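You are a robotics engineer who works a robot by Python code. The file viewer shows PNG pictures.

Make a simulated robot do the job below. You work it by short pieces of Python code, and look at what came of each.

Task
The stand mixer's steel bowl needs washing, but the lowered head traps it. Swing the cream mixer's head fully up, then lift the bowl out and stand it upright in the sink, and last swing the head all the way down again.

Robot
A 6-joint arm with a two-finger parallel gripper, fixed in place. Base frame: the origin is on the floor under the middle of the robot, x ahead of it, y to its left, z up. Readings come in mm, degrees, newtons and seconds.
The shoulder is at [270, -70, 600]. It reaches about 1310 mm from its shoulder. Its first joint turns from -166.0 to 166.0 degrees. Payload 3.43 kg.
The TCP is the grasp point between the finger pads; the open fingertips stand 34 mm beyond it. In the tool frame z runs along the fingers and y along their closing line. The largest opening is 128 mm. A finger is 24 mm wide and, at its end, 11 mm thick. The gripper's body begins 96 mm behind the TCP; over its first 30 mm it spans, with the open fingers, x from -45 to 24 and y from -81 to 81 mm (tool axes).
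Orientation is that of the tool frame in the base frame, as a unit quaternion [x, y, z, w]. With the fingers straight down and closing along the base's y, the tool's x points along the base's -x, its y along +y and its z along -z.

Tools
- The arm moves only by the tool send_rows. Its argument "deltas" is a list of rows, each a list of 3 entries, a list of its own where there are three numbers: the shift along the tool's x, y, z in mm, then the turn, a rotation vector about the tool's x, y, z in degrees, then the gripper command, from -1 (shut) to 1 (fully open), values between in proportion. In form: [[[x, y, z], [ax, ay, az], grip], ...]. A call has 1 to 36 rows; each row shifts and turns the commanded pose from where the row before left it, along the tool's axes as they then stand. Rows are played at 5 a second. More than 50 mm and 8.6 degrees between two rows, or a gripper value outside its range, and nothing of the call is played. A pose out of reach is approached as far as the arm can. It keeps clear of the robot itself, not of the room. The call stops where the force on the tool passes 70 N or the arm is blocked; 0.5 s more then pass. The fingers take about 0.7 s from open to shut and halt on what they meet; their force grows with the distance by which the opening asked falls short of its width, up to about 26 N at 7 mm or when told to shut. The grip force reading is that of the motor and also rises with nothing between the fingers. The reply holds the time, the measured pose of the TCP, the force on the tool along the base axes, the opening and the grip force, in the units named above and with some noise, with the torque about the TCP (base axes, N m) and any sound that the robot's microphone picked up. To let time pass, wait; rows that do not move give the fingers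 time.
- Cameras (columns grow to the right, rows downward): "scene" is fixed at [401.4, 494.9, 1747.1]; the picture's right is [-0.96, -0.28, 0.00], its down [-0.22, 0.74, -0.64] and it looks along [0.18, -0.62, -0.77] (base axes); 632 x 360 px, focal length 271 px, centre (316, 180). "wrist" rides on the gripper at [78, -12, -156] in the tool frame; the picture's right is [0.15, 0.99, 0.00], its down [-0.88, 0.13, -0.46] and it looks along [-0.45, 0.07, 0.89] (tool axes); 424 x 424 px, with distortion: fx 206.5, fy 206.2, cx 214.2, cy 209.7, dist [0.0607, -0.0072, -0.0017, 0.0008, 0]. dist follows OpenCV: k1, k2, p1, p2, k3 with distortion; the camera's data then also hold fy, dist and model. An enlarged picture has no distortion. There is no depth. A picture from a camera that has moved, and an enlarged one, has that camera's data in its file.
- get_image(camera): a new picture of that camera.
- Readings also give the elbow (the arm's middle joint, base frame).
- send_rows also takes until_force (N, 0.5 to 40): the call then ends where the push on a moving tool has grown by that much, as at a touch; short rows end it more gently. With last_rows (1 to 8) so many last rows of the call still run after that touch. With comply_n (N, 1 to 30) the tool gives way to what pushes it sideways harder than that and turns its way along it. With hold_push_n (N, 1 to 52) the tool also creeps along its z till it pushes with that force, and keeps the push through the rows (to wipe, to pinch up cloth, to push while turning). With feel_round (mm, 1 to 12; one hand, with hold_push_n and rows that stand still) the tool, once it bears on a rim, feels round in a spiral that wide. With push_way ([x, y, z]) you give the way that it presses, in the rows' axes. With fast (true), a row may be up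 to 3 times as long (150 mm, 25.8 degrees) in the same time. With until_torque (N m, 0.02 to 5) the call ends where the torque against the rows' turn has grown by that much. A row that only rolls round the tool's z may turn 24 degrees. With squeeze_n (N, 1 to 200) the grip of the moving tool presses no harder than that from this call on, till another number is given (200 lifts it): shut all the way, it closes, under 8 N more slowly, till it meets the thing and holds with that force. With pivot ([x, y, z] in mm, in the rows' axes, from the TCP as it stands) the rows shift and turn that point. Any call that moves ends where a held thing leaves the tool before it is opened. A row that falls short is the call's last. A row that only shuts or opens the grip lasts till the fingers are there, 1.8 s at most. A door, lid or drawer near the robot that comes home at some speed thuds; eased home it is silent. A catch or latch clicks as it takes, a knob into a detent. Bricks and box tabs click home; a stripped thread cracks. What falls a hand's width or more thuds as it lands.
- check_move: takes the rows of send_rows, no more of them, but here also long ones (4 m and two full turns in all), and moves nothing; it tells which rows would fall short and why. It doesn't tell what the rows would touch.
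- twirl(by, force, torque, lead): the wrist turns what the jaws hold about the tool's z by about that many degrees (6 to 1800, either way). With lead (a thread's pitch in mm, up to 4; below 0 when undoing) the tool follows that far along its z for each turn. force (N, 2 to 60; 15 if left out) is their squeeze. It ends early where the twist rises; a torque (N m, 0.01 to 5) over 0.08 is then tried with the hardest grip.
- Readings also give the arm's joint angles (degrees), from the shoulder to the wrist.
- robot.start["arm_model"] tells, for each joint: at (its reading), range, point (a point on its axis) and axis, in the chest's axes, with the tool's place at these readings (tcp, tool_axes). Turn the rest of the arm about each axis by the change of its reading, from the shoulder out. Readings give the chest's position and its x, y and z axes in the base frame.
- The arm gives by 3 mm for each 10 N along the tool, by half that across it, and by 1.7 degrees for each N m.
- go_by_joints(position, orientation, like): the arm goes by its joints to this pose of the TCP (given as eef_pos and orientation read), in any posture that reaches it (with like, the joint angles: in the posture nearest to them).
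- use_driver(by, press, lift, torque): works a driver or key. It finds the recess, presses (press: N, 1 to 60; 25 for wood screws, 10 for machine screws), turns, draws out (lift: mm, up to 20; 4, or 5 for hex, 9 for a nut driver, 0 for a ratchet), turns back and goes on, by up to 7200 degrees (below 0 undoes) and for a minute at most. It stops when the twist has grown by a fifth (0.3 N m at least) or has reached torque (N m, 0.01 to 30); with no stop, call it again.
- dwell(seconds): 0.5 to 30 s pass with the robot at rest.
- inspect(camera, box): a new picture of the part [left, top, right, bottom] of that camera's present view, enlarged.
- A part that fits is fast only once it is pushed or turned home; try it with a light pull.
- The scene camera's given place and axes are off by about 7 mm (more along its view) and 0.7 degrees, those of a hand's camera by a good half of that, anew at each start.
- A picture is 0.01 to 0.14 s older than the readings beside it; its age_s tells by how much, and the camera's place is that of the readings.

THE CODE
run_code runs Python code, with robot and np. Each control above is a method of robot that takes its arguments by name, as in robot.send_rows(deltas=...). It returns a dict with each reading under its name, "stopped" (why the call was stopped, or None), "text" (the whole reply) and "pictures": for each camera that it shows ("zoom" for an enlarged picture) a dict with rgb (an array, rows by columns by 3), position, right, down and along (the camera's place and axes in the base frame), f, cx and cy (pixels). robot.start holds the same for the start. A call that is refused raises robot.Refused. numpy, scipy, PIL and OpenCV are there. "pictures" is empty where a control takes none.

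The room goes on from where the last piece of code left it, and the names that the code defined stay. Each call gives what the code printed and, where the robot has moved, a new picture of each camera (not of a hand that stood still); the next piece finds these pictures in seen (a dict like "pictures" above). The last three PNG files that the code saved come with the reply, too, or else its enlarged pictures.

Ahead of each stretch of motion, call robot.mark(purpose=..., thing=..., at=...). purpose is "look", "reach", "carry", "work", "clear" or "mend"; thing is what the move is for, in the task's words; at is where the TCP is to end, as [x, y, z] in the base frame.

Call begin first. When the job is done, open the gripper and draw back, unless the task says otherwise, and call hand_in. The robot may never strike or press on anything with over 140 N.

Request:
begin()

```text
The code runs in /workdir/runs/start0.
t: 0.0
eef_pos: [592.5, -298.5, 926.8]
orientation: [0.0, 1.0, 0.001, 0.0]
wrist_force: [0.3, -0.2, 0.2]
moment: [0.03, 0.01, 0.01]
gripper_width: 128.4
grasp_force: 0.0
joint angles: [35.2, -14.1, 0.0, 107.8, 0.0, 86.3, -35.2]
elbow: [191.0, -16.5, 1164.8]
chest position: [270.2, -0.4, 598.8]
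chest axes: [[1.0, 0.0, -0.0012], [0.0, 1.0, 0.0009], [0.0012, -0.0009, 1.0]]
at 0 s; pictures: scene, wrist
```

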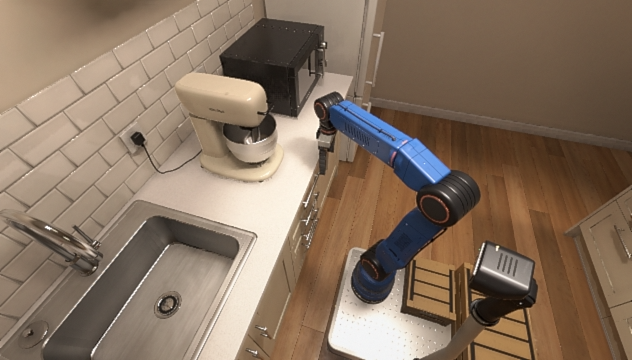

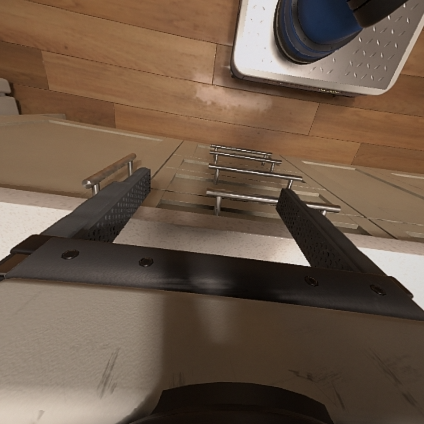

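```python
print(robot.start.keys())
print(robot.start['arm_model'])
for k,v in robot.start['pictures'].items():
    print(k,{a:b for a,b in v.items() if a!='rgb'})
r=robot.inspect(camera='scene',box=[160,55,310,195])
z1=r['pictures']['zoom']; print(z1['rgb'].shape,{a:b for a,b in z1.items() if a!='rgb'})
r=robot.inspect(camera='scene',box=[0,170,280,360])
z2=r['pictures']['zoom']
print(r['text'])
```

```text
dict_keys(['stopped', 'text', 't', 'eef_pos', 'orientation', 'wrist_force', 'moment', 'gripper_width', 'grasp_force', 'joint angles', 'elbow', 'chest position', 'chest axes', 'pictures', 'arm_model'])
{'at': [35.21, -14.1, 0.0, 107.76, -0.05, 86.32, -35.2], 'range': [[-164.0, 164.0], [-84.0, 118.0], [0.0, 0.0], [2.0, 147.0], [-164.0, 164.0], [-115.0, 115.0], [-172.0, 172.0]], 'point': [[-0.5, -69.6, -163.4], [-0.7, -69.4, 1.6], [-35.1, -45.2, 168.1], [-79.8, -13.6, 567.5], [49.7, -105.0, 602.6], [320.1, -295.8, 582.0], [320.2, -295.9, 512.0]], 'axis': [[0.0012, -0.0009, -1.0], [0.5765, 0.8171, -0.0001], [0.0, 0.0, 0.0], [0.5765, 0.8171, -0.0001], [0.8155, -0.5754, -0.0623], [0.5765, 0.8171, -0.0009], [0.0011, -0.0018, -1.0]], 'slides': [False, False, False, False, False, False, False], 'tcp': [320.4, -296.2, 331.0], 'tool_axes': [[-1.0, 0.0, -0.0011], [0.0, 1.0, -0.0018], [0.0011, -0.0018, -1.0]]}
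scene {'position': array([ 401.4,  494.9, 1747.1]), 'right': array([-0.9592, -0.2828,  0.    ]), 'down': array([-0.2167,  0.7351, -0.6424]), 'along': array([ 0.1816, -0.6162, -0.7663]), 'f': 270.7, 'cx': 316.0, 'cy': 180.0, 'age_s': 0.116}
wrist {'position': array([ 515.2, -308.3, 1083. ]), 'right': array([-1.481e-01,  9.889e-01,  7.000e-04]), 'down': array([0.8806, 0.1316, 0.4552]), 'along': array([ 0.4501,  0.068 , -0.8903]), 'f': 206.5, 'cx': 214.2, 'cy': 209.7, 'fy': 206.2, 'dist': array([ 0.0607, -0.0072, -0.0017,  0.0008,  0.    ]), 'model': 'radial', 'age_s': 0.019}
(360, 632, 3) {'position': array([ 401.4,  494.9, 1747.1]), 'right': array([-0.9592, -0.2828,  0.    ]), 'down': array([-0.2167,  0.7351, -0.6424]), 'along': array([ 0.1816, -0.6162, -0.7663]), 'f': 696.0, 'cx': 524.3, 'cy': 321.4, 'age_s': 0.116}
1.89 times; it has an f, cx and cy of its own
at 0 s; pictures: 002_zoom.png, 003_zoom.png
```

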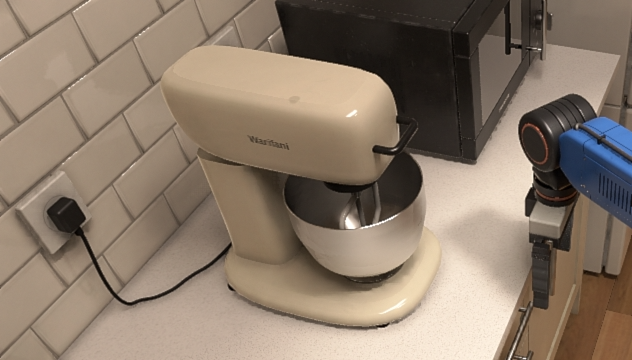

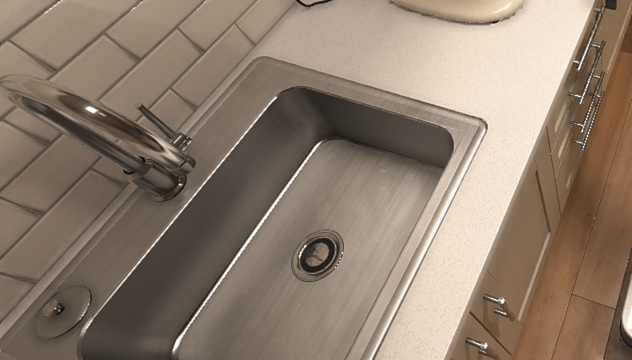

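```python
from PIL import Image
import cv2
def zoom(cam,box,name=None):
    r=robot.inspect(camera=cam,box=box); z=r['pictures']['zoom']
    print(box,z['rgb'].shape,z['f'],z['cx'],z['cy'])
    return z
za=zoom('scene',[205,90,310,150])
zb=zoom('scene',[190,125,295,185])
zc=zoom('scene',[165,65,270,125])
for n,z in (('a',za),('b',zb),('c',zc)):
    Image.fromarray(z['rgb']).resize((1264,720),Image.LANCZOS).save(f'z{n}.png')
```

```text
[205, 90, 310, 150] (360, 632, 3) 1623.9 667.0 540.0
[190, 125, 295, 185] (360, 632, 3) 1623.9 757.0 330.0
[165, 65, 270, 125] (360, 632, 3) 1623.9 907.0 690.0
at 0 s; pictures: za.png, zb.png, zc.png
```

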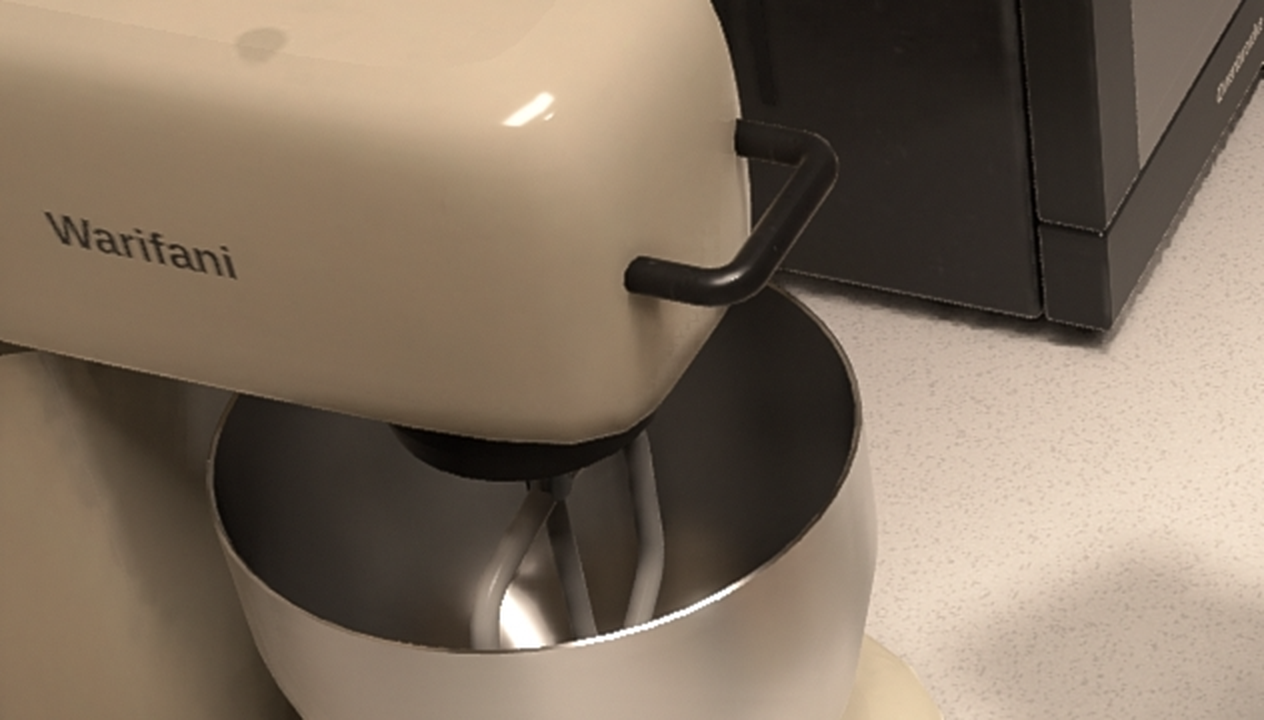

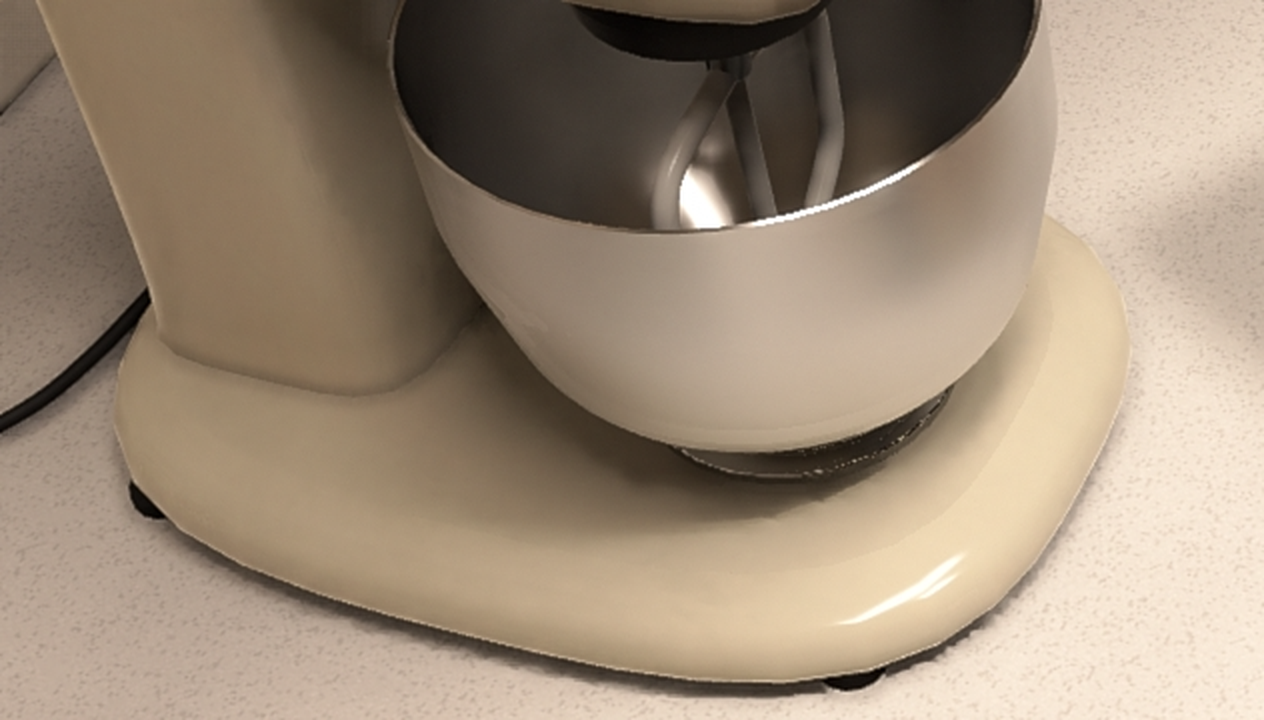

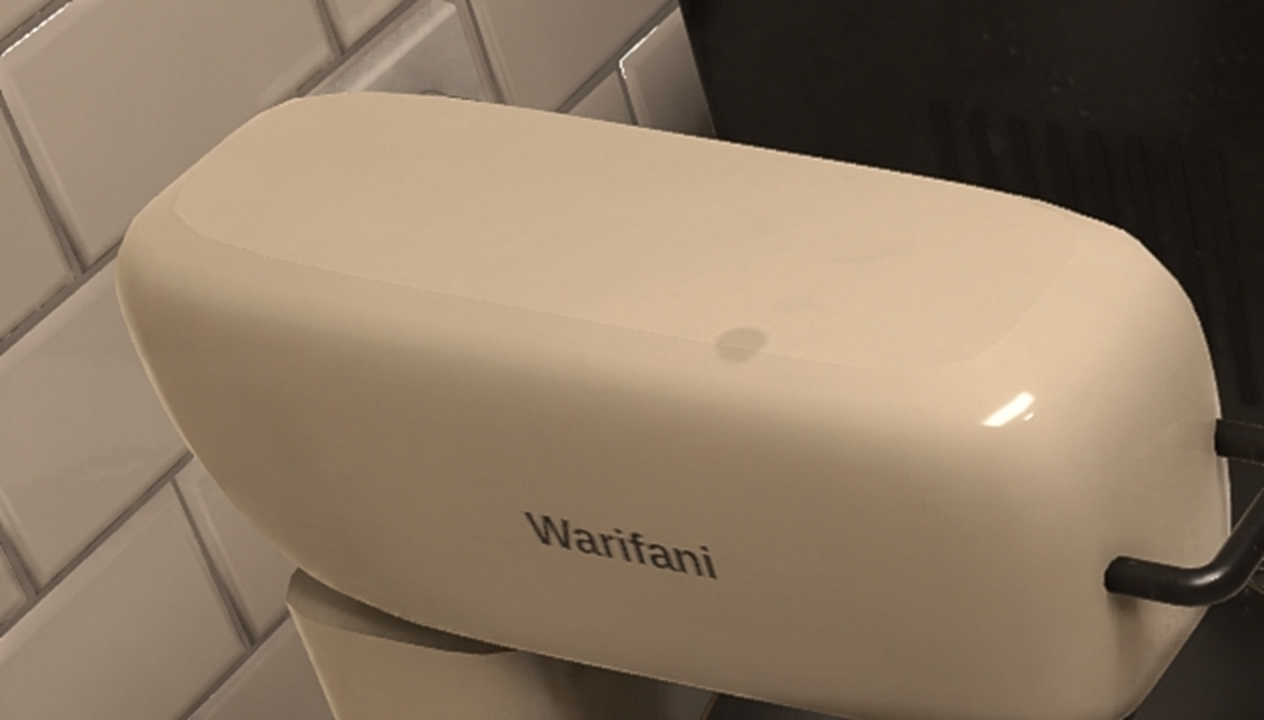

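```python
from scipy.spatial.transform import Rotation as Rot
from scipy.optimize import least_squares
np.set_printoptions(precision=2,suppress=True)
def ray(c,u,v):
    fy=c.get('fy',c['f'])
    if c.get('dist') is not None:
        K=np.array([[c['f'],0,c['cx']],[0,fy,c['cy']],[0,0,1]])
        x,y=cv2.undistortPoints(np.array([[[u,v]]],float),K,np.array(c['dist'])).ravel()
    else:
        x=(u-c['cx'])/c['f']; y=(v-c['cy'])/fy
    d=x*np.array(c['right'])+y*np.array(c['down'])+np.array(c['along'])
    return np.array(c['position']),d/np.linalg.norm(d)
def onz(c,u,v,z):
    o,d=ray(c,u,v); return o+d*(z-o[2])/d[2]
def proj(c,P):
    P=np.atleast_2d(P)-np.array(c['position'])
    x=P@np.array(c['right']);y=P@np.array(c['down']);z=P@np.array(c['along'])
    x=x/z;y=y/z
    if c.get('dist') is not None:
        k1,k2,p1,p2,k3=c['dist'];r2=x*x+y*y;g=1+k1*r2+k2*r2**2+k3*r2**3
        x,y=x*g+2*p1*x*y+p2*(r2+2*x*x),y*g+p1*(r2+2*y*y)+2*p2*x*y
    return np.c_[x*c['f']+c['cx'],y*c.get('fy',c['f'])+c['cy']]
def tri(obs):
    A=np.zeros((3,3));b=np.zeros(3);R=[]
    for c,u,v in obs:
        o,d=ray(c,u,v);M=np.eye(3)-np.outer(d,d);A+=M;b+=M@o;R.append((o,M))
    p=np.linalg.solve(A,b)
    return p,[round(float(np.linalg.norm(M@(p-o))),1) for o,M in R]
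def save(z,name,s=2):
    im=Image.fromarray(z['rgb']); im.resize((im.width*s,im.height*s),Image.LANCZOS).save(name)
S0=robot.start['pictures']['scene'];W0=robot.start['pictures']['wrist']
zd=zoom('scene',[250,150,400,235]); save(zd,'zd.png')
ze=zoom('wrist',[170,110,370,310]); save(ze,'ze.png')
save(S0,'s0.png',2)
```

```text
[250, 150, 400, 235] (360, 632, 3) 1140.4 278.1 127.3
[170, 110, 370, 310] (424, 424, 3) 444.0 97.1 210.7
at 0 s; pictures: zd.png, ze.png, s0.png
```

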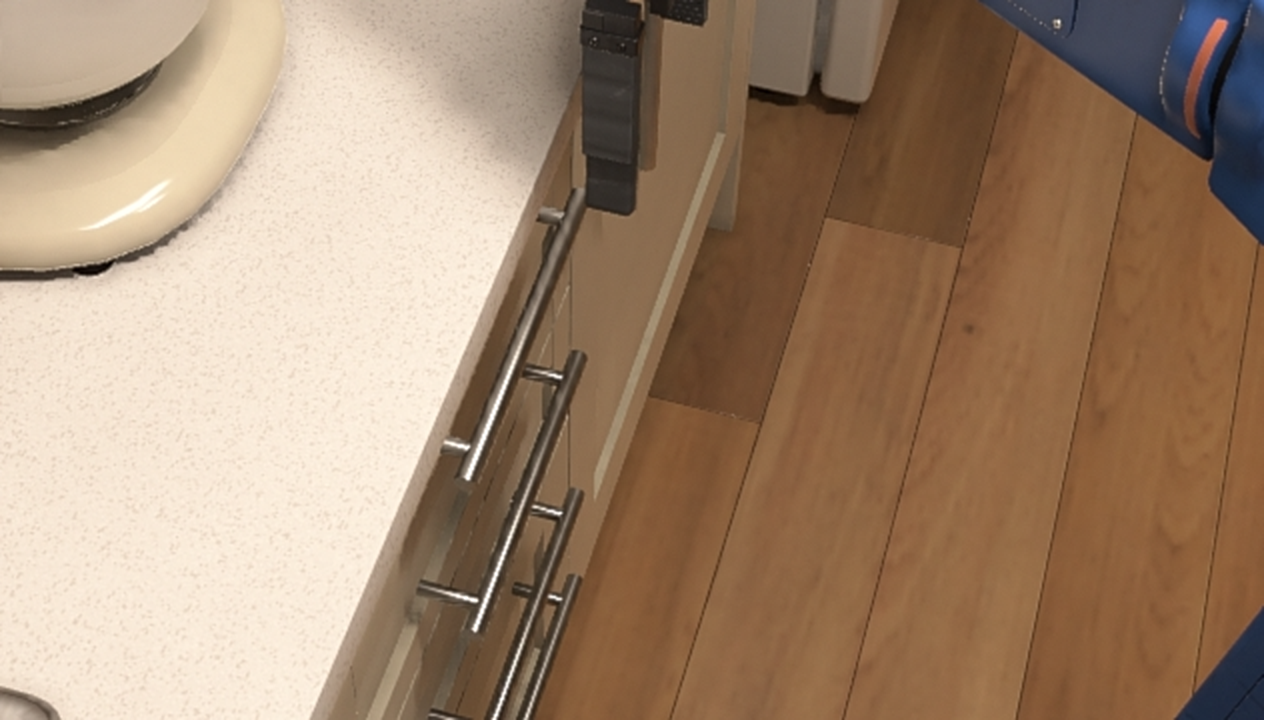

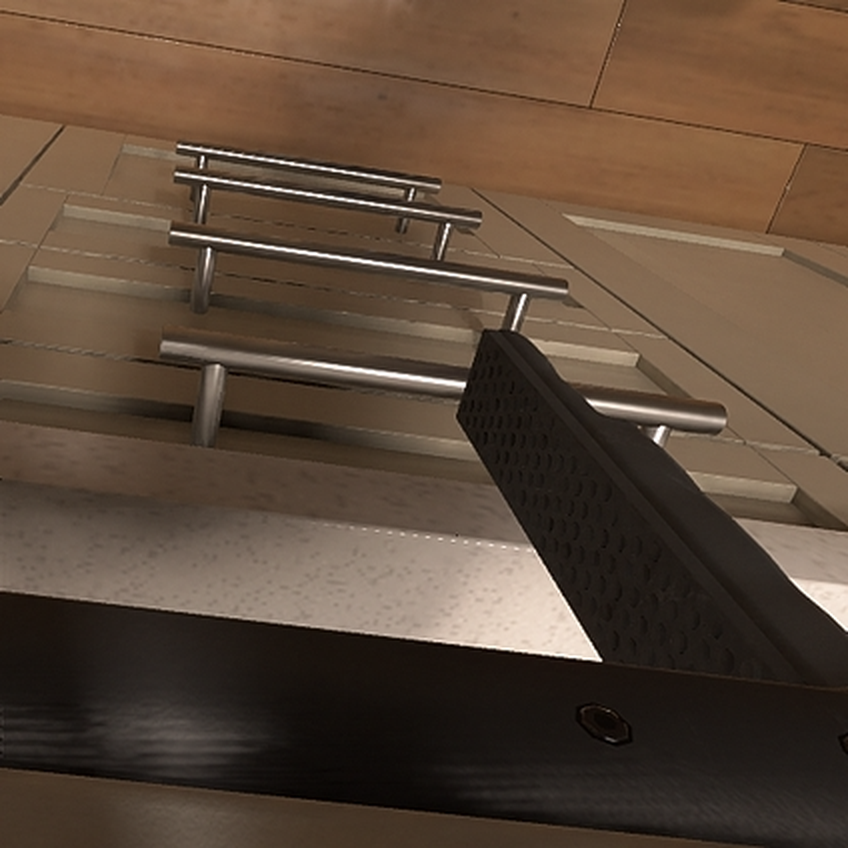

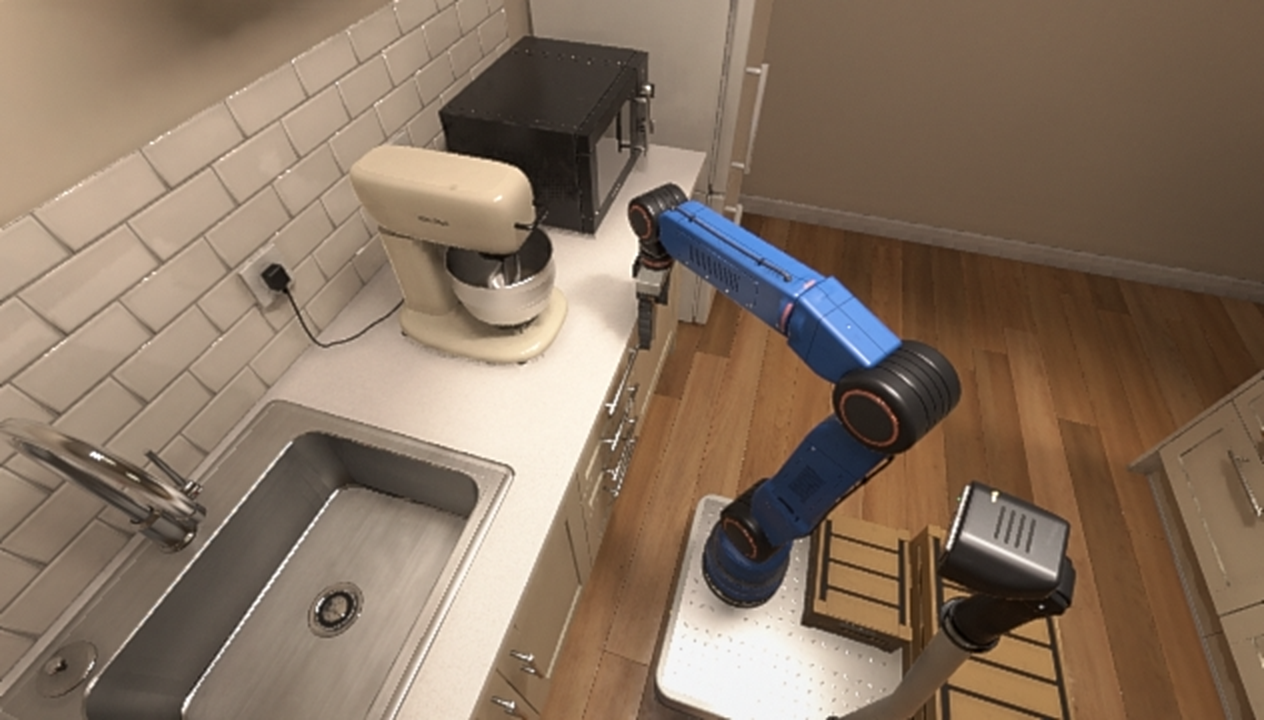

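```python
def h(c,u,v,s=2): return (c,(u+.5)/s-.5,(v+.5)/s-.5)
for a,b in [((162,343),(580,190)),((726,418),(465,480)),((171,233),(578,354)),((567,290),(476,631)),((175,175),(577,491))]:
    print(tri([h(ze,*a),h(zd,*b)]))
def plane(c,a,b):
    o,d1=ray(*h(c,*a));o,d2=ray(*h(c,*b));n=np.cross(d1,d2);n/=np.linalg.norm(n);return n,n@o
n1,e1=plane(ze,(0,478),(848,585));n2,e2=plane(zd,(575,92),(312,715))
for y in(-400,-300,-200,0):
    print(np.linalg.solve(np.array([n1,n2,[0,1,0]]),[e1,e2,y]))
for H in (850,860,870):
    print(H,'feet',onz(*h(zb,148,515),H),onz(*h(zb,855,688),H))
    print('sink',[onz(*h(S0,*p),H) for p in [(275,401),(514,467),(305,432),(478,478),(88,700)]])
    print('wall',onz(*h(S0,270,390),H),'mw',onz(*h(S0,594,234),H))
print('fingertips',proj(zd,[[592.5,-298.5+70,892.8],[592.5,-298.5-70,892.8]])*2)
```

```text
(array([ 623.38, -302.54,  815.4 ]), [0.3, 0.3])
(array([ 625.38, -106.34,  809.8 ]), [0.6, 0.6])
(array([ 625.01, -302.44,  669.05]), [2.0, 2.0])
(array([ 625.77, -106.67,  665.87]), [1.4, 1.4])
(array([ 626.31, -302.97,  523.68]), [3.5, 3.5])
[ 617.33 -400.    919.55]
[ 619.77 -300.    915.55]
[ 622.2  -200.    911.54]
[627.06   0.   903.54]
850 feet [1125.01 -149.95  850.  ] [ 836.78 -147.41  850.  ]
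sink [array([1281.33,   82.38,  850.  ]), array([752.05,  83.17, 850.  ]), array([1174.21,  128.06,  850.  ]), array([805.81, 122.52, 850.  ]), array([1176.7 ,  594.03,  850.  ])]
wall [1310.51   61.86  850.  ] mw [ 838.8  -622.98  850.  ]
860 feet [1116.94 -142.77  860.  ] [ 831.93 -140.25  860.  ]
sink [array([1271.53,   86.98,  860.  ]), array([748.14,  87.76, 860.  ]), array([1165.59,  132.15,  860.  ]), array([801.3 , 126.67, 860.  ]), array([1168.06,  592.92,  860.  ])]
wall [1300.38   66.69  860.  ] mw [ 833.93 -610.52  860.  ]
870 feet [1108.87 -135.58  870.  ] [ 827.07 -133.09  870.  ]
sink [array([1261.72,   91.58,  870.  ]), array([744.23,  92.35, 870.  ]), array([1156.98,  136.23,  870.  ]), array([796.8 , 130.82, 870.  ]), array([1159.42,  591.82,  870.  ])]
wall [1290.25   71.52  870.  ] mw [ 829.05 -598.05  870.  ]
fingertips [[598.95 205.61]
 [669.86  16.89]]
at 0 s; pictures: none, as the robot has not moved
```

```python
def fitcirc(P):
    P=np.array(P)[:,:2];A=np.c_[2*P,np.ones(len(P))];s=np.linalg.lstsq(A,(P**2).sum(1),rcond=None)[0]
    r=np.sqrt(s[2]+s[0]**2+s[1]**2);return s[:2],round(r,1),round(np.std(np.linalg.norm(P-s[:2],axis=1)),2)
H=905
print('feet',onz(*h(zb,148,515),H),onz(*h(zb,855,688),H))
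pl=[(672,447),(700,464),(740,476),(810,479),(880,458),(935,420),(952,385)]
for z in (940,950,960): print('plate',z,fitcirc([onz(*h(zb,*p),z) for p in pl]))
rim=[(236,396),(211,460),(222,525),(280,592),(380,637),(500,652),(620,634),(740,585),(820,515),(858,430),(845,360),(780,287)]
for z in (1080,1100,1120,1140): print('rim',z,fitcirc([onz(*h(za,*p),z) for p in rim]))
def ony(c,u,v,y):
    o,d=ray(c,u,v); return o+d*(y-o[1])/d[1]
for z in (1180,1200,1220,1240):
    print('handle',z,[onz(*h(za,*p),z) for p in [(632,274),(738,290),(828,152),(738,137)]])
for z in (1260,1280,1300): print('top',[onz(*h(zc,*p),z) for p in [(230,245),(900,366),(480,100),(980,187)]])
print('sink',[onz(*h(S0,*p),H) for p in [(275,401),(514,467),(305,432),(478,478),(88,700)]])
print('wall',onz(*h(S0,270,390),H),'mw',onz(*h(S0,594,234),H))
```

```text
feet [1080.64 -110.42  905.  ] [ 810.09 -108.03  905.  ]
plate 940 (array([ 870.29, -212.45]), np.float64(54.9), np.float64(0.53))
plate 950 (array([ 864.48, -203.69]), np.float64(54.2), np.float64(0.52))
plate 960 (array([ 858.67, -194.92]), np.float64(53.5), np.float64(0.51))
rim 1080 (array([ 881.98, -230.04]), np.float64(102.9), np.float64(0.6))
rim 1100 (array([ 867.57, -208.31]), np.float64(99.8), np.float64(0.59))
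rim 1120 (array([ 853.16, -186.57]), np.float64(96.8), np.float64(0.57))
rim 1140 (array([ 838.75, -164.84]), np.float64(93.7), np.float64(0.55))
handle 1180 [array([ 815.33, -194.44, 1180.  ]), array([ 783.08, -196.08, 1180.  ]), array([ 784.05, -266.48, 1180.  ]), array([ 812.99, -266.03, 1180.  ])]
handle 1200 [array([ 800.73, -170.13, 1200.  ]), array([ 769.62, -171.71, 1200.  ]), array([ 770.56, -239.63, 1200.  ]), array([ 798.48, -239.19, 1200.  ])]
handle 1220 [array([ 786.13, -145.82, 1220.  ]), array([ 756.16, -147.34, 1220.  ]), array([ 757.06, -212.78, 1220.  ]), array([ 783.96, -212.36, 1220.  ])]
handle 1240 [array([ 771.53, -121.51, 1240.  ]), array([ 742.7 , -122.97, 1240.  ]), array([ 743.57, -185.92, 1240.  ]), array([ 769.44, -185.52, 1240.  ])]
top [array([1053.61, -166.23, 1260.  ]), array([ 848.66, -164.91, 1260.  ]), array([1029.16, -255.02, 1260.  ]), array([ 867.79, -252.58, 1260.  ])]
top [array([1026.83, -139.08, 1280.  ]), array([ 830.3 , -137.82, 1280.  ]), array([1003.38, -224.22, 1280.  ]), array([ 848.65, -221.89, 1280.  ])]
top [array([1000.06, -111.94, 1300.  ]), array([ 811.93, -110.73, 1300.  ]), array([ 977.61, -193.43, 1300.  ]), array([ 829.5, -191.2, 1300. ])]
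sink [array([1227.39,  107.67,  905.  ]), array([730.55, 108.41, 905.  ]), array([1126.83,  150.55,  905.  ]), array([781.02, 145.35, 905.  ]), array([1129.17,  587.95,  905.  ])]
wall [1254.78   88.41  905.  ] mw [ 811.99 -554.44  905.  ]
at 0 s; pictures: none, as the robot has not moved
```

```python
am=robot.start['arm_model']
CP=np.array(robot.start['chest position']);CA=np.array(robot.start['chest axes']).T
q0=np.array(am['at']);PT=np.array(am['point']);AX=np.array(am['axis']);RG=np.array(am['range'])
def fk(q,full=False):
    R=np.eye(3);t=np.zeros(3);pts=[]
    for i in range(7):
        pts.append(CP+CA@(R@PT[i]+t))
        if i==2: continue
        Ri=Rot.from_rotvec(AX[i]/np.linalg.norm(AX[i])*np.radians(q[i]-q0[i])).as_matrix()
        t=t+R@(PT[i]-Ri@PT[i]);R=R@Ri
    p=CP+CA@(R@np.array(am['tcp'])+t);Rt=CA@R@np.array(am['tool_axes']).T
    return (p,Rt,pts) if full else (p,Rt)
IDX=[0,1,3,4,5,6]
def ik(p,R,qi):
    qi=np.array(qi,float)
    def f(x):
        q=qi.copy();q[IDX]=x;pp,RR=fk(q)
        return np.r_[pp-p,300*Rot.from_matrix(RR@R.T).as_rotvec()]
    s=least_squares(f,np.clip(qi[IDX],RG[IDX,0]+.01,RG[IDX,1]-.01),bounds=(RG[IDX,0],RG[IDX,1]))
    q=qi.copy();q[IDX]=s.x;return q,round(float(np.linalg.norm(s.fun)),1)
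print(fk(q0))
def Rh(pitch,s,yaw=0):
    a=np.radians(pitch);z=np.array([np.cos(a),0,-np.sin(a)]);x=np.array([0,s,0.]);y=np.cross(z,x)
    return Rot.from_euler('z',yaw,degrees=True).as_matrix()@np.c_[x,y,z]
print('col top',[ony(*h(zc,*p),-208+48) for p in [(288,603),(485,654)]], 'head bottom',[ony(*h(zc,*p),-208+52) for p in [(300,567),(440,632),(700,692)]])
def arc(p,hg,ang):
    return hg+Rot.from_euler('y',ang,degrees=True).apply(p-hg)
hb=np.array([772,-208,1198.]);hg=np.array([1060,-208,1160.])
from scipy.spatial.transform import Slerp
ps=np.array(robot.start['eef_pos']);Rs=Rot.from_quat(robot.start['orientation']).as_matrix()
for s in (1,-1):
  for p0,p1 in ((15,15),(0,25)):
    print('side',s,p0,p1)
    q=q0.copy();R1=Rh(p0,s);pe=hb-R1[:,2]*80
    sl=Slerp([0,1],Rot.from_matrix([Rs,R1]))
    for t in np.linspace(0,1,11)[1:]:
        q,e=ik(ps+(pe-ps)*t,sl(t).as_matrix(),q)
    print(' pre',q,e)
    for a in (0,10,20,30,40,50,60,70):
        p=arc(hb,hg,a);q,e=ik(p,Rh(p0+(p1-p0)*a/60,s),q);print(' ',a,p,q,e)
```

```text
(array([ 591.  , -296.9 ,  929.15]), array([[-1., -0., -0.],
       [ 0.,  1., -0.],
       [ 0., -0., -1.]]))
col top [array([1081.19, -160.  , 1138.64]), array([1014.79, -160.  , 1133.83])] head bottom [array([1066.63, -156.  , 1157.6 ]), array([1024.5, -156. , 1142.8]), array([ 938.23, -156.  , 1139.47])]
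side 1 15 15
 pre [ 37.08 -28.53   0.   104.85  53.31  46.56  36.24] 0.0
  0 [ 772. -208. 1198.] [ 27.97 -22.84   0.   104.2   49.71  36.44  38.68] 0.0
  10 [ 782.97 -208.   1247.43] [ 27.01 -20.5    0.    96.68  43.81  39.31  45.9 ] 0.0
  20 [ 802.37 -208.   1294.21] [ 25.44 -17.15   0.    88.48  38.34  41.97  52.52] 0.0
  30 [ 829.58 -208.   1336.91] [ 23.51 -12.89   0.    79.67  33.26  44.6   58.54] 0.0
  40 [ 863.81 -208.   1374.23] [21.44 -7.8   0.   70.22 28.65 47.39 63.9 ] 0.0
  50 [ 903.99 -208.   1405.05] [19.42 -1.91  0.   59.98 24.58 50.49 68.57] 0.0
  60 [ 948.91 -208.   1428.42] [17.55  4.89  0.   48.56 21.05 54.15 72.63] 0.0
  70 [ 997.21 -208.   1443.63] [15.9  13.14  0.   34.63 17.95 59.08 76.34] 0.0
side 1 0 25
 pre [ 38.84 -31.6    0.   116.67  83.91  39.1    7.83] 0.0
  0 [ 772. -208. 1198.] [ 28.77 -24.77   0.   113.1   86.95  28.81   3.48] 0.0
  10 [ 782.97 -208.   1247.43] [ 27.69 -22.51   0.   103.67  65.87  30.52  25.29] 0.0
  20 [ 802.37 -208.   1294.21] [ 25.9  -18.74   0.    93.23  48.82  35.03  42.87] 0.0
  30 [ 829.58 -208.   1336.91] [ 23.68 -13.64   0.    81.68  36.22  41.56  55.86] 0.0
  40 [ 863.81 -208.   1374.23] [21.33 -7.18  0.   68.65 27.18 49.68 65.23] 0.0
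  50 [ 903.99 -208.   1405.05] [19.06  0.98  0.   53.11 20.73 59.55 72.14] 0.0
  60 [ 948.91 -208.   1428.42] [17.   12.92  0.   30.28 16.04 73.44 77.96] 0.0
  70 [ 997.21 -208.   1443.63] [15.2  24.15  0.    9.75 13.33 82.84 81.57] 27.8
side -1 15 15
 pre [  37.07  -28.53    0.    104.84   53.3    46.56 -143.76] 0.0
  0 [ 772. -208. 1198.] [  27.97  -22.83    0.    104.19   49.7    36.44 -141.32] 0.0
  10 [ 782.97 -208.   1247.43] [  27.01  -20.5     0.     96.67   43.81   39.31 -134.09] 0.0
  20 [ 802.37 -208.   1294.21] [  25.44  -17.15    0.     88.48   38.34   41.97 -127.47] 0.0
  30 [ 829.58 -208.   1336.91] [  23.51  -12.89    0.     79.66   33.26   44.61 -121.45] 0.0
  40 [ 863.81 -208.   1374.23] [  21.44   -7.8     0.     70.21   28.65   47.4  -116.1 ] 0.0
  50 [ 903.99 -208.   1405.05] [  19.42   -1.91    0.     59.97   24.58   50.5  -111.43] 0.0
  60 [ 948.91 -208.   1428.42] [  17.55    4.89    0.     48.54   21.04   54.16 -107.37] 0.0
  70 [ 997.21 -208.   1443.63] [  15.9    13.15    0.     34.6    17.95   59.09 -103.66] 0.0
side -1 0 25
 pre [  38.82  -31.6     0.    116.63   83.76   39.07 -172.  ] 0.3
  0 [ 772. -208. 1198.] [  28.45  -24.82    0.    112.22   82.77   28.43 -172.  ] 7.1
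  10 [ 782.97 -208.   1247.43] [  27.69  -22.5     0.    103.66   65.86   30.52 -154.7 ] 0.0
  20 [ 802.37 -208.   1294.21] [  25.9   -18.74    0.     93.22   48.82   35.03 -137.13] 0.0
  30 [ 829.58 -208.   1336.91] [  23.68  -13.63    0.     81.67   36.21   41.56 -124.14] 0.0
  40 [ 863.81 -208.   1374.23] [  21.33   -7.17    0.     68.64   27.18   49.69 -114.76] 0.0
  50 [ 903.99 -208.   1405.05] [  19.06    0.98    0.     53.1    20.73   59.56 -107.85] 0.0
  60 [ 948.91 -208.   1428.42] [  17.     12.93    0.     30.25   16.04   73.45 -102.04] 0.0
  70 [ 997.21 -208.   1443.63] [ 15.2   24.15   0.     9.75  13.33  82.84 -98.43] 27.8
at 0 s; pictures: none, as the robot has not moved
```

```python
last=robot.start
def cur():
    return np.array(last['eef_pos'],float),Rot.from_quat(last['orientation']).as_matrix()
def G(w): return float(np.clip(2*w/128-1,-1,1))
def torows(poses,start=None):
    p,R=start if start is not None else cur();rows=[]
    for pn,Rn,g in poses:
        d=R.T@(pn-p);rv=Rot.from_matrix(R.T@Rn).as_rotvec(degrees=True)
        rows.append([[round(float(x),3) for x in d],[round(float(x),3) for x in rv],float(g)]);p,R=pn,Rn
    return rows
def stats(rows): return len(rows),max(np.linalg.norm(r[0]) for r in rows),max(np.linalg.norm(r[1]) for r in rows)
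def send(rows,**k):
    global last
    last=robot.send_rows(deltas=rows,**k);print(last['text']);return last
def ease(n,a=0.2):
    t=(np.arange(n)+.5)/n;v=np.minimum(1,np.minimum(t,1-t)/a);return np.cumsum(v)/v.sum()
def bez(P,t):
    P=[np.array(x,float) for x in P]
    while len(P)>1: P=[a+(b-a)*t for a,b in zip(P,P[1:])]
    return P[0]
def slerp(R0,R1,t): return Slerp([0,1],Rot.from_matrix([R0,R1]))(float(np.clip(t,0,1))).as_matrix()
R1=Rh(15,1);pe=hb-R1[:,2]*105
poses=[(bez([ps,ps+[0,20,230],pe],t),slerp(Rs,R1,(t-.05)/.95),G(128+(56-128)*t)) for t in ease(19)]
rows=torows(poses);print(stats(rows))
for p,R,g in poses[:7]:
    w=(g+1)*32+11
    c=np.array([p+R@[a,b,34] for a in(-12,12) for b in(-w,w)]);print(c[:,0].max().round(),c[:,2].min().round())
print(robot.check_move(deltas=rows)['text'])
robot.mark(purpose='reach',thing="handle of the mixer's head",at=[float(x) for x in hb-R1[:,2]*19])
send(rows);
```

```text
(19, np.float64(26.924906573654066), np.float64(7.72946291795232))
605.0 897.0
605.0 908.0
609.0 925.0
617.0 946.0
627.0 967.0
636.0 988.0
644.0 1007.0
every row is in reach
t: 4.8
eef_pos: [667.8, -207.6, 1226.6]
orientation: [0.56, 0.564, 0.428, 0.43]
wrist_force: [-0.4, -0.2, -0.1]
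moment: [-0.03, 0.0, 0.0]
gripper_width: 58.1
grasp_force: 0.1
joint angles: [41.2, -30.3, 0.0, 104.4, 54.8, 51.2, 35.2]
elbow: [81.6, 94.2, 1117.5]
joints allow a turn about the tool's z of: [130.0, -200.0]
chest position: [270.1, -0.0, 598.8]
chest axes: [[1.0, 0.0, -0.001], [0.0, 1.0, 0.0004], [0.001, -0.0004, 1.0]]
at 5 s; pictures: scene, wrist
```

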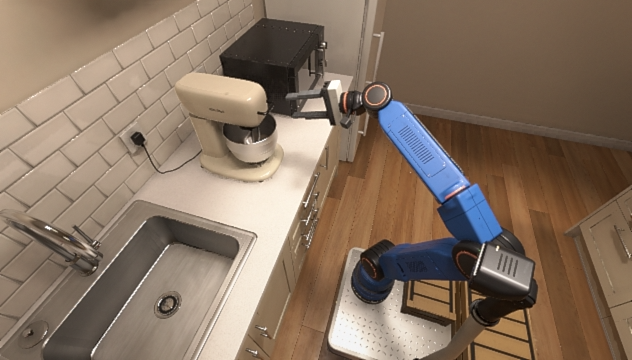

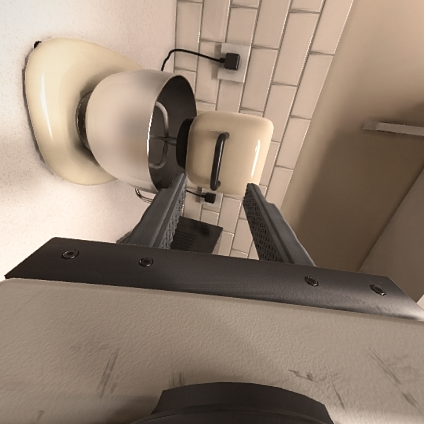

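```python
W1=seen['wrist'];S1=seen['scene'];P1=cur()
w1a=zoom('wrist',[170,100,280,210]);save(w1a,'w1a.png')
w1b=zoom('wrist',[15,25,215,225]);save(w1b,'w1b.png',3)
s1a=zoom('scene',[240,75,345,135]);save(s1a,'s1a.png')
print({a:b for a,b in w1a.items() if a!='rgb'})
print({a:b for a,b in w1b.items() if a!='rgb'})
```

```text
[170, 100, 280, 210] (424, 424, 3) 799.9 170.8 420.1
[15, 25, 215, 225] (424, 424, 3) 455.3 421.3 390.2
[240, 75, 345, 135] (360, 632, 3) 1623.9 457.0 630.0
{'position': array([ 515.4, -128.2, 1254.8]), 'right': array([0.26, 0.15, 0.95]), 'down': array([-0.4 , -0.88,  0.25]), 'along': array([ 0.88, -0.45, -0.17]), 'f': 799.9, 'cx': 170.8, 'cy': 420.1, 'age_s': 0.028}
{'position': array([ 515.4, -128.2, 1254.8]), 'right': array([0.26, 0.15, 0.95]), 'down': array([-0.4 , -0.88,  0.25]), 'along': array([ 0.88, -0.45, -0.17]), 'f': 455.3, 'cx': 421.3, 'cy': 390.2, 'age_s': 0.028}
at 5 s; pictures: w1a.png, w1b.png, s1a.png
```

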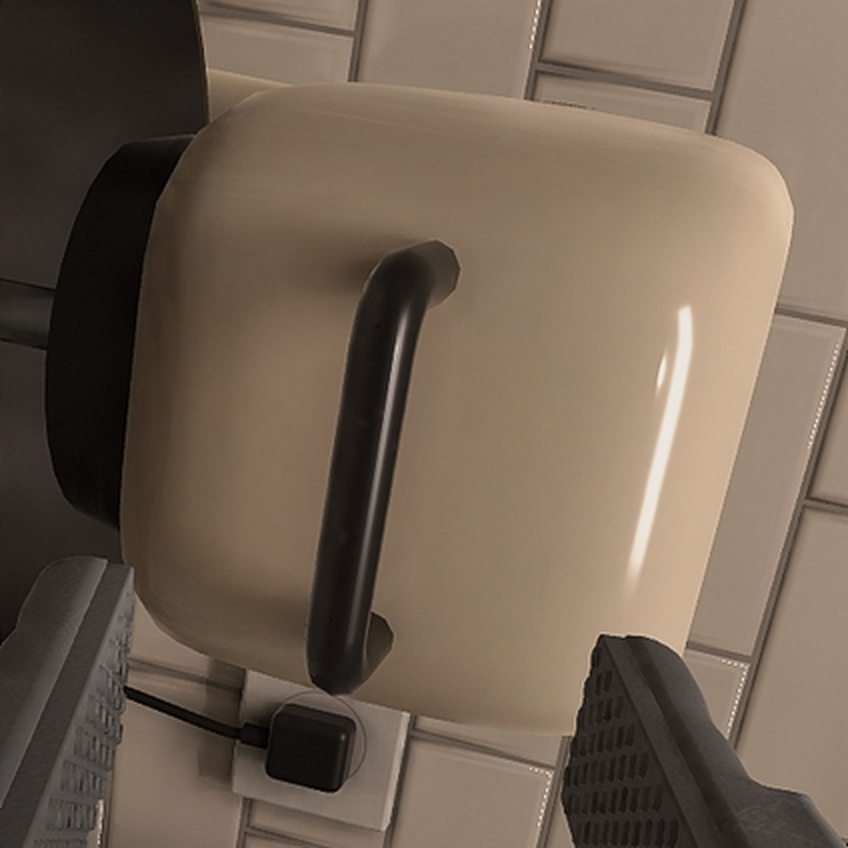

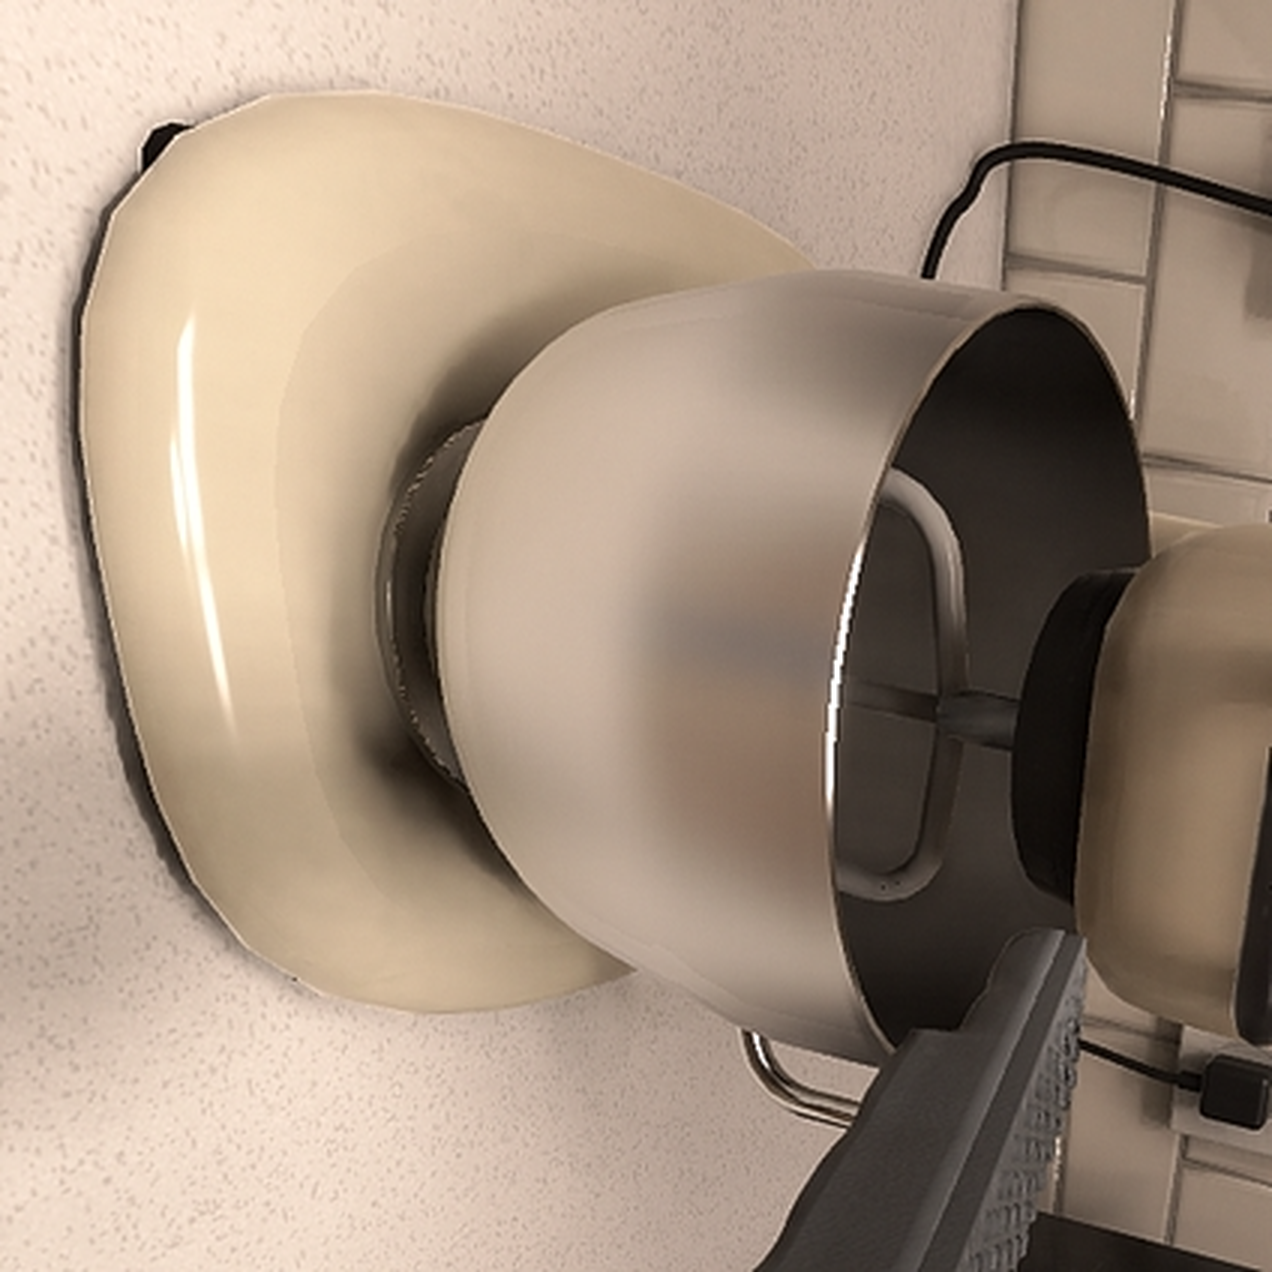

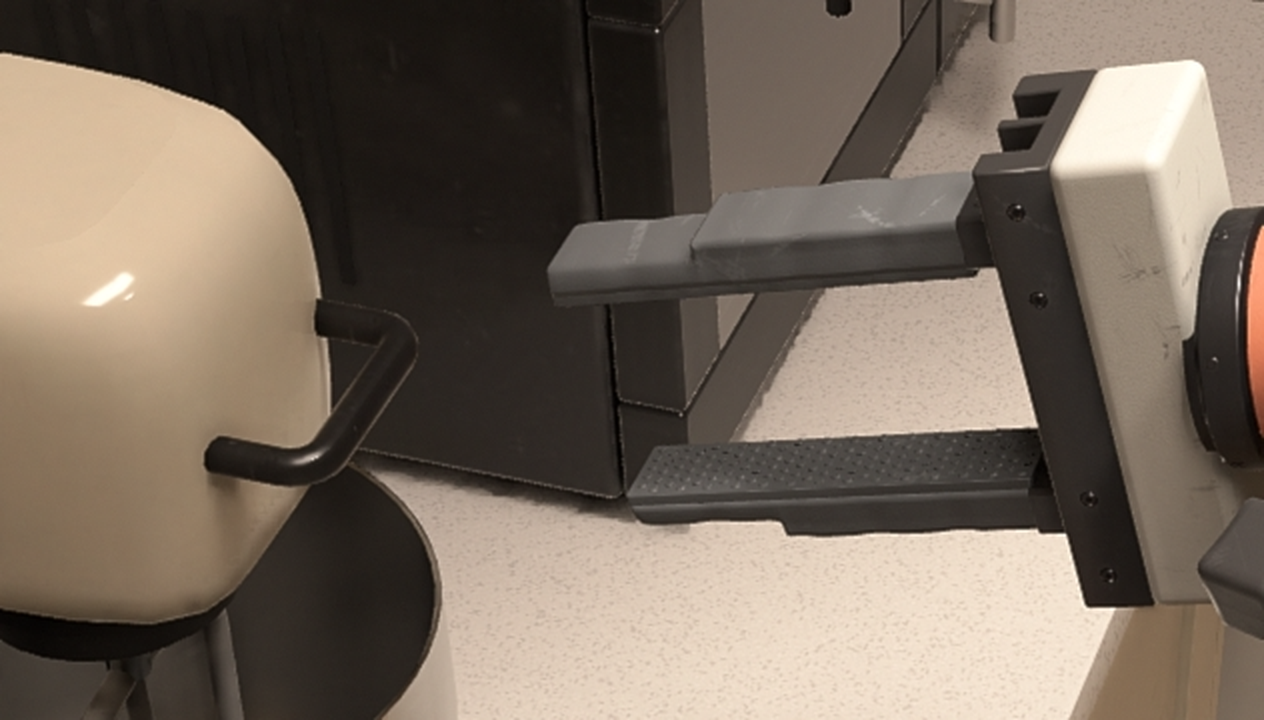

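```python
p,R=P1
for nm,t,a,b in [('up near',[12,29,34],(555,305),(600,637)),('lo near',[12,-29,34],(626,492),(133,568))]:
    T=p+R@t;print(nm,T,tri([h(s1a,*a),h(w1a,*b)]),proj(s1a,T)*2,proj(w1a,T)*2)
print(proj(s1a,p+R@[-12,-29,34])*2,proj(w1a,p+R@[-12,29,34])*2)
for nm,a,b in [('root near',(212,455),(435,272)),('corner near',(318,470),(392,283)),('corner far',(408,332),(335,668)),('root far',(316,317),(372,635))]:
    print(nm,tri([h(s1a,*a),h(w1a,*b)]))
print('foot',tri([h(zb,855,684),h(w1b,160,140,3)]))
print('cord',tri([h(z1,128,303,1),h(w1b,1005,152,3)]))
print('plug',tri([h(z1,64,214,1),h(W1,231,61,1)]))
rimw=[(1030,306),(975,332),(915,410),(872,510),(842,630),(830,760),(833,880),(855,985),(885,1045),(1085,335),(1125,410),(1145,500)]
for z in (1090,1100,1110,1120):
    print(z,fitcirc([onz(*h(w1b,*q,3),z) for q in rimw]),fitcirc([onz(*h(za,*q),z) for q in rim]))
for nm,a,b in [('s1',(1017,211),(378,290)),('s2',(1038,299),(312,282)),('s3',(1089,498),(146,262)),('s4',(1108,575),(70,254))]:
    T,e=tri([h(s1a,*a),h(W1,*b,1)]);print(nm,R.T@(T-p),e)
```

```text
up near [ 708.21 -195.38 1245.54] (array([ 703.9 , -191.28, 1248.72]), [3.2, 3.2]) [[542.16 315.37]] [[586.51 672.22]]
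lo near [ 692.92 -195.74 1189.59] (array([ 686.44, -189.63, 1194.34]), [2.4, 2.4]) [[611.68 497.22]] [[125.46 607.6 ]]
[[640.23 446.79]] [[547.33 840.35]]
root near (array([ 797.88, -164.39, 1201.94]), [1.9, 1.9])
corner near (array([ 765.97, -163.82, 1202.67]), [3.0, 3.0])
corner far (array([ 766.03, -227.68, 1204.09]), [3.9, 3.9])
root far (array([ 795.44, -230.24, 1203.  ]), [2.9, 2.9])
foot (array([ 805.32, -100.95,  917.98]), [0.8, 0.8])
cord (array([1199.03,  -21.12,  931.79]), [0.4, 0.4])
plug (array([1219.22,  -25.69, 1100.08]), [4.7, 4.7])
1090 (array([ 896.9 , -204.94]), np.float64(104.8), np.float64(0.25)) (array([ 874.77, -219.17]), np.float64(101.4), np.float64(0.59))
1100 (array([ 873.75, -200.28]), np.float64(98.4), np.float64(0.24)) (array([ 867.57, -208.31]), np.float64(99.8), np.float64(0.59))
1110 (array([ 850.6 , -195.62]), np.float64(92.1), np.float64(0.22)) (array([ 860.36, -197.44]), np.float64(98.3), np.float64(0.58))
1120 (array([ 827.45, -190.97]), np.float64(85.7), np.float64(0.21)) (array([ 853.16, -186.57]), np.float64(96.8), np.float64(0.57))
s1 [  27.69   53.04 -106.3 ] [5.6, 5.6]
s2 [  28.84   29.43 -106.99] [5.1, 5.1]
s3 [  38.91  -22.28 -113.96] [3.2, 3.2]
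s4 [  46.55  -37.75 -118.9 ] [0.5, 0.5]
at 5 s; pictures: none, as the robot has not moved
```

```python
P0=(ps,Rs)
for c in (W0,ze): c['tool']=P0
for c in (W1,w1a,w1b): c['tool']=P1
def corr(c,x=None):
    x=XC if x is None else x
    d={k:v for k,v in c.items()}
    if 'tool' in c:
        Rt=c['tool'][1];dp=Rt@x[6:9];dR=Rot.from_rotvec(Rt@x[9:12],degrees=True).as_matrix()
    else:
        dp=x[0:3];dR=Rot.from_rotvec(x[3:6],degrees=True).as_matrix()
    d['position']=np.array(c['position'])+dp
    for k in('right','down','along'): d[k]=dR@np.array(c[k])
    return d
p,R=P1
known=[(p+R@[10.7,29,34],[h(s1a,555,305),h(w1a,600,637)]),(p+R@[10.7,-29,34],[h(s1a,626,492),h(w1a,133,568)]),
       (p+R@[-10.7,-29,34],[h(s1a,657,447)]),(p+R@[-10.7,29,34],[h(w1a,562,785)]),
       (ps+Rs@[10.7,64.2,34],[h(ze,483,332)]),(ps+Rs@[-10.7,64.2,34],[h(ze,457,414)])]
free=[([h(s1a,212,455),h(w1a,435,272)],1.),([h(s1a,318,470),h(w1a,392,283)],1.5),([h(s1a,408,332),h(w1a,335,668)],1.5),
      ([h(zb,855,684),h(w1b,160,140,3)],3),([h(z1,128,303,1),h(w1b,1005,152,3)],5),([h(z1,64,214,1),h(W1,231,61,1)],5)]
for a,b in [((162,343),(580,190)),((726,418),(465,480)),((171,233),(578,354)),((567,290),(476,631)),((175,175),(577,491))]:
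    free.append(([h(ze,*a),h(zd,*b)],2))
rimobs=[h(w1b,*q,3) for q in rimw]+[h(za,*q) for q in rim]
def res(x):
    r=[x[0:3]/6,x[3:6]/.6,x[6:9]/3.5,x[9:12]/.4]
    for T,obs in known:
        for c,u,v in obs:
            o,d=ray(corr(c,x),u,v);r.append(np.cross(T-o,d)/1.0)
    for obs,s in free:
        ob=[(corr(c,x),u,v) for c,u,v in obs];T,_=tri(ob)
        for c,u,v in ob:
            o,d=ray(c,u,v);r.append(np.cross(T-o,d)/s)
    for c,u,v in rimobs:
        q=onz(corr(c,x),u,v,x[14]);r.append([(np.linalg.norm(q[:2]-x[12:14])-x[15])/1.2])
    return np.concatenate(r)
s=least_squares(res,np.r_[np.zeros(12),870,-204,1100,99],diff_step=None);XC=s.x[:12];print(s.x,s.cost)
def ctri(obs): return tri([(corr(c),u,v) for c,u,v in obs])
for obs,_ in free: print(ctri(obs))
def hc(c,u,v,s=2): return h(corr(c),u,v,s)
n1,e1=plane(corr(ze),(0,478),(848,585));n2,e2=plane(corr(zd),(575,92),(312,715))
for y in(-400,-300,-200,0): print(np.linalg.solve(np.array([n1,n2,[0,1,0]]),[e1,e2,y]))
n1,e1=plane(corr(w1a),(381,350),(341,610));n2,e2=plane(corr(s1a),(337,445),(396,355))
for y in(-225,-200,-175): print('bar',np.linalg.solve(np.array([n1,n2,[0,1,0]]),[e1,e2,y]))
ym=s.x[13]
print('col top',[ony(*hc(zc,*q),ym+48) for q in [(288,603),(485,654)]], 'head bottom',[ony(*hc(zc,*q),ym+52) for q in [(300,567),(440,632),(700,692)]])
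print('top',[onz(*hc(zc,*q),1265) for q in [(230,245),(900,366),(480,100),(980,187),(175,205)]])
print('feet',onz(*hc(zb,148,515),908),onz(*hc(zb,855,688),908))
```

```text
[   0.11   -7.89   -5.46    0.15   -0.2     0.39   -5.22   -1.32   -1.35
   -0.06    0.16    0.07  870.12 -204.52 1100.6    98.56] 18.217562829353913
(array([ 803.99, -168.64, 1198.27]), [0.0, 0.0])
(array([ 772.16, -168.3 , 1198.8 ]), [1.1, 1.1])
(array([ 772.95, -233.79, 1199.6 ]), [1.4, 1.4])
(array([ 812.06, -104.64,  910.02]), [0.5, 0.5])
(array([1206.61,  -22.43,  927.05]), [0.1, 0.1])
(array([1225.2 ,  -27.04, 1097.27]), [3.4, 3.4])
(array([ 630.6 , -303.71,  811.59]), [0.4, 0.4])
(array([ 630.97, -106.39,  809.6 ]), [0.9, 0.9])
(array([ 631.99, -303.5 ,  665.21]), [0.5, 0.5])
(array([ 631.45, -106.86,  665.51]), [0.5, 0.5])
(array([ 633.18, -303.88,  519.97]), [1.4, 1.4])
[ 625.79 -400.    914.42]
[ 627.02 -300.    912.63]
[ 628.24 -200.    910.84]
[630.7    0.   907.27]
bar [ 773.73 -225.   1197.81]
bar [ 773.37 -200.   1197.73]
bar [ 773.01 -175.   1197.66]
col top [array([1082.24, -156.52, 1138.72]), array([1015.98, -156.52, 1134.14])] head bottom [array([1067.53, -152.52, 1157.66]), array([1025.56, -152.52, 1143.07]), array([ 939.57, -152.52, 1140.  ])]
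top [array([1046.41, -155.11, 1265.  ]), array([ 844.99, -154.25, 1265.  ]), array([1022.64, -241.78, 1265.  ]), array([ 864.14, -239.65, 1265.  ]), array([1072.95, -168.42, 1265.  ])]
feet [1081.41 -106.1   908.  ] [ 812.87 -104.89  908.  ]
at 5 s; pictures: none, as the robot has not moved
```

```python
hb=np.array([773.,-201.5,1198.])
p,R=cur();pg=hb-R1[:,2]*16
poses=[(p+(pg-p)*t,slerp(R,R1,t),G(56-16*t)) for t in ease(7,.35)]
robot.mark(purpose='reach',thing="handle of the mixer's head",at=[float(x) for x in pg])
send(torows(poses));
def wz(box):
    z=zoom('wrist',box);z['tool']=cur();return z
s2a=zoom('scene',[215,80,320,140]);save(s2a,'s2a.png')
w2a=wz([150,110,290,250]);save(w2a,'w2a.png')
```

```text
t: 6.8
eef_pos: [761.5, -199.3, 1201.4]
orientation: [0.561, 0.561, 0.43, 0.431]
wrist_force: [0.1, 0.3, -0.3]
moment: [-0.01, 0.01, 0.0]
gripper_width: 39.6
grasp_force: 0.0
joint angles: [27.5, -24.3, 0.0, 104.4, 48.1, 36.7, 40.7]
elbow: [96.1, 19.4, 1139.8]
joints allow a turn about the tool's z of: [130.0, -210.0]
chest position: [270.2, -0.2, 598.8]
chest axes: [[1.0, 0.0, -0.0011], [0.0, 1.0, 0.0007], [0.0011, -0.0007, 1.0]]
[215, 80, 320, 140] (360, 632, 3) 1623.9 607.0 600.0
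[150, 110, 290, 250] (424, 424, 3) 630.8 194.7 300.5
at 7 s; pictures: scene, wrist, s2a.png, w2a.png
```

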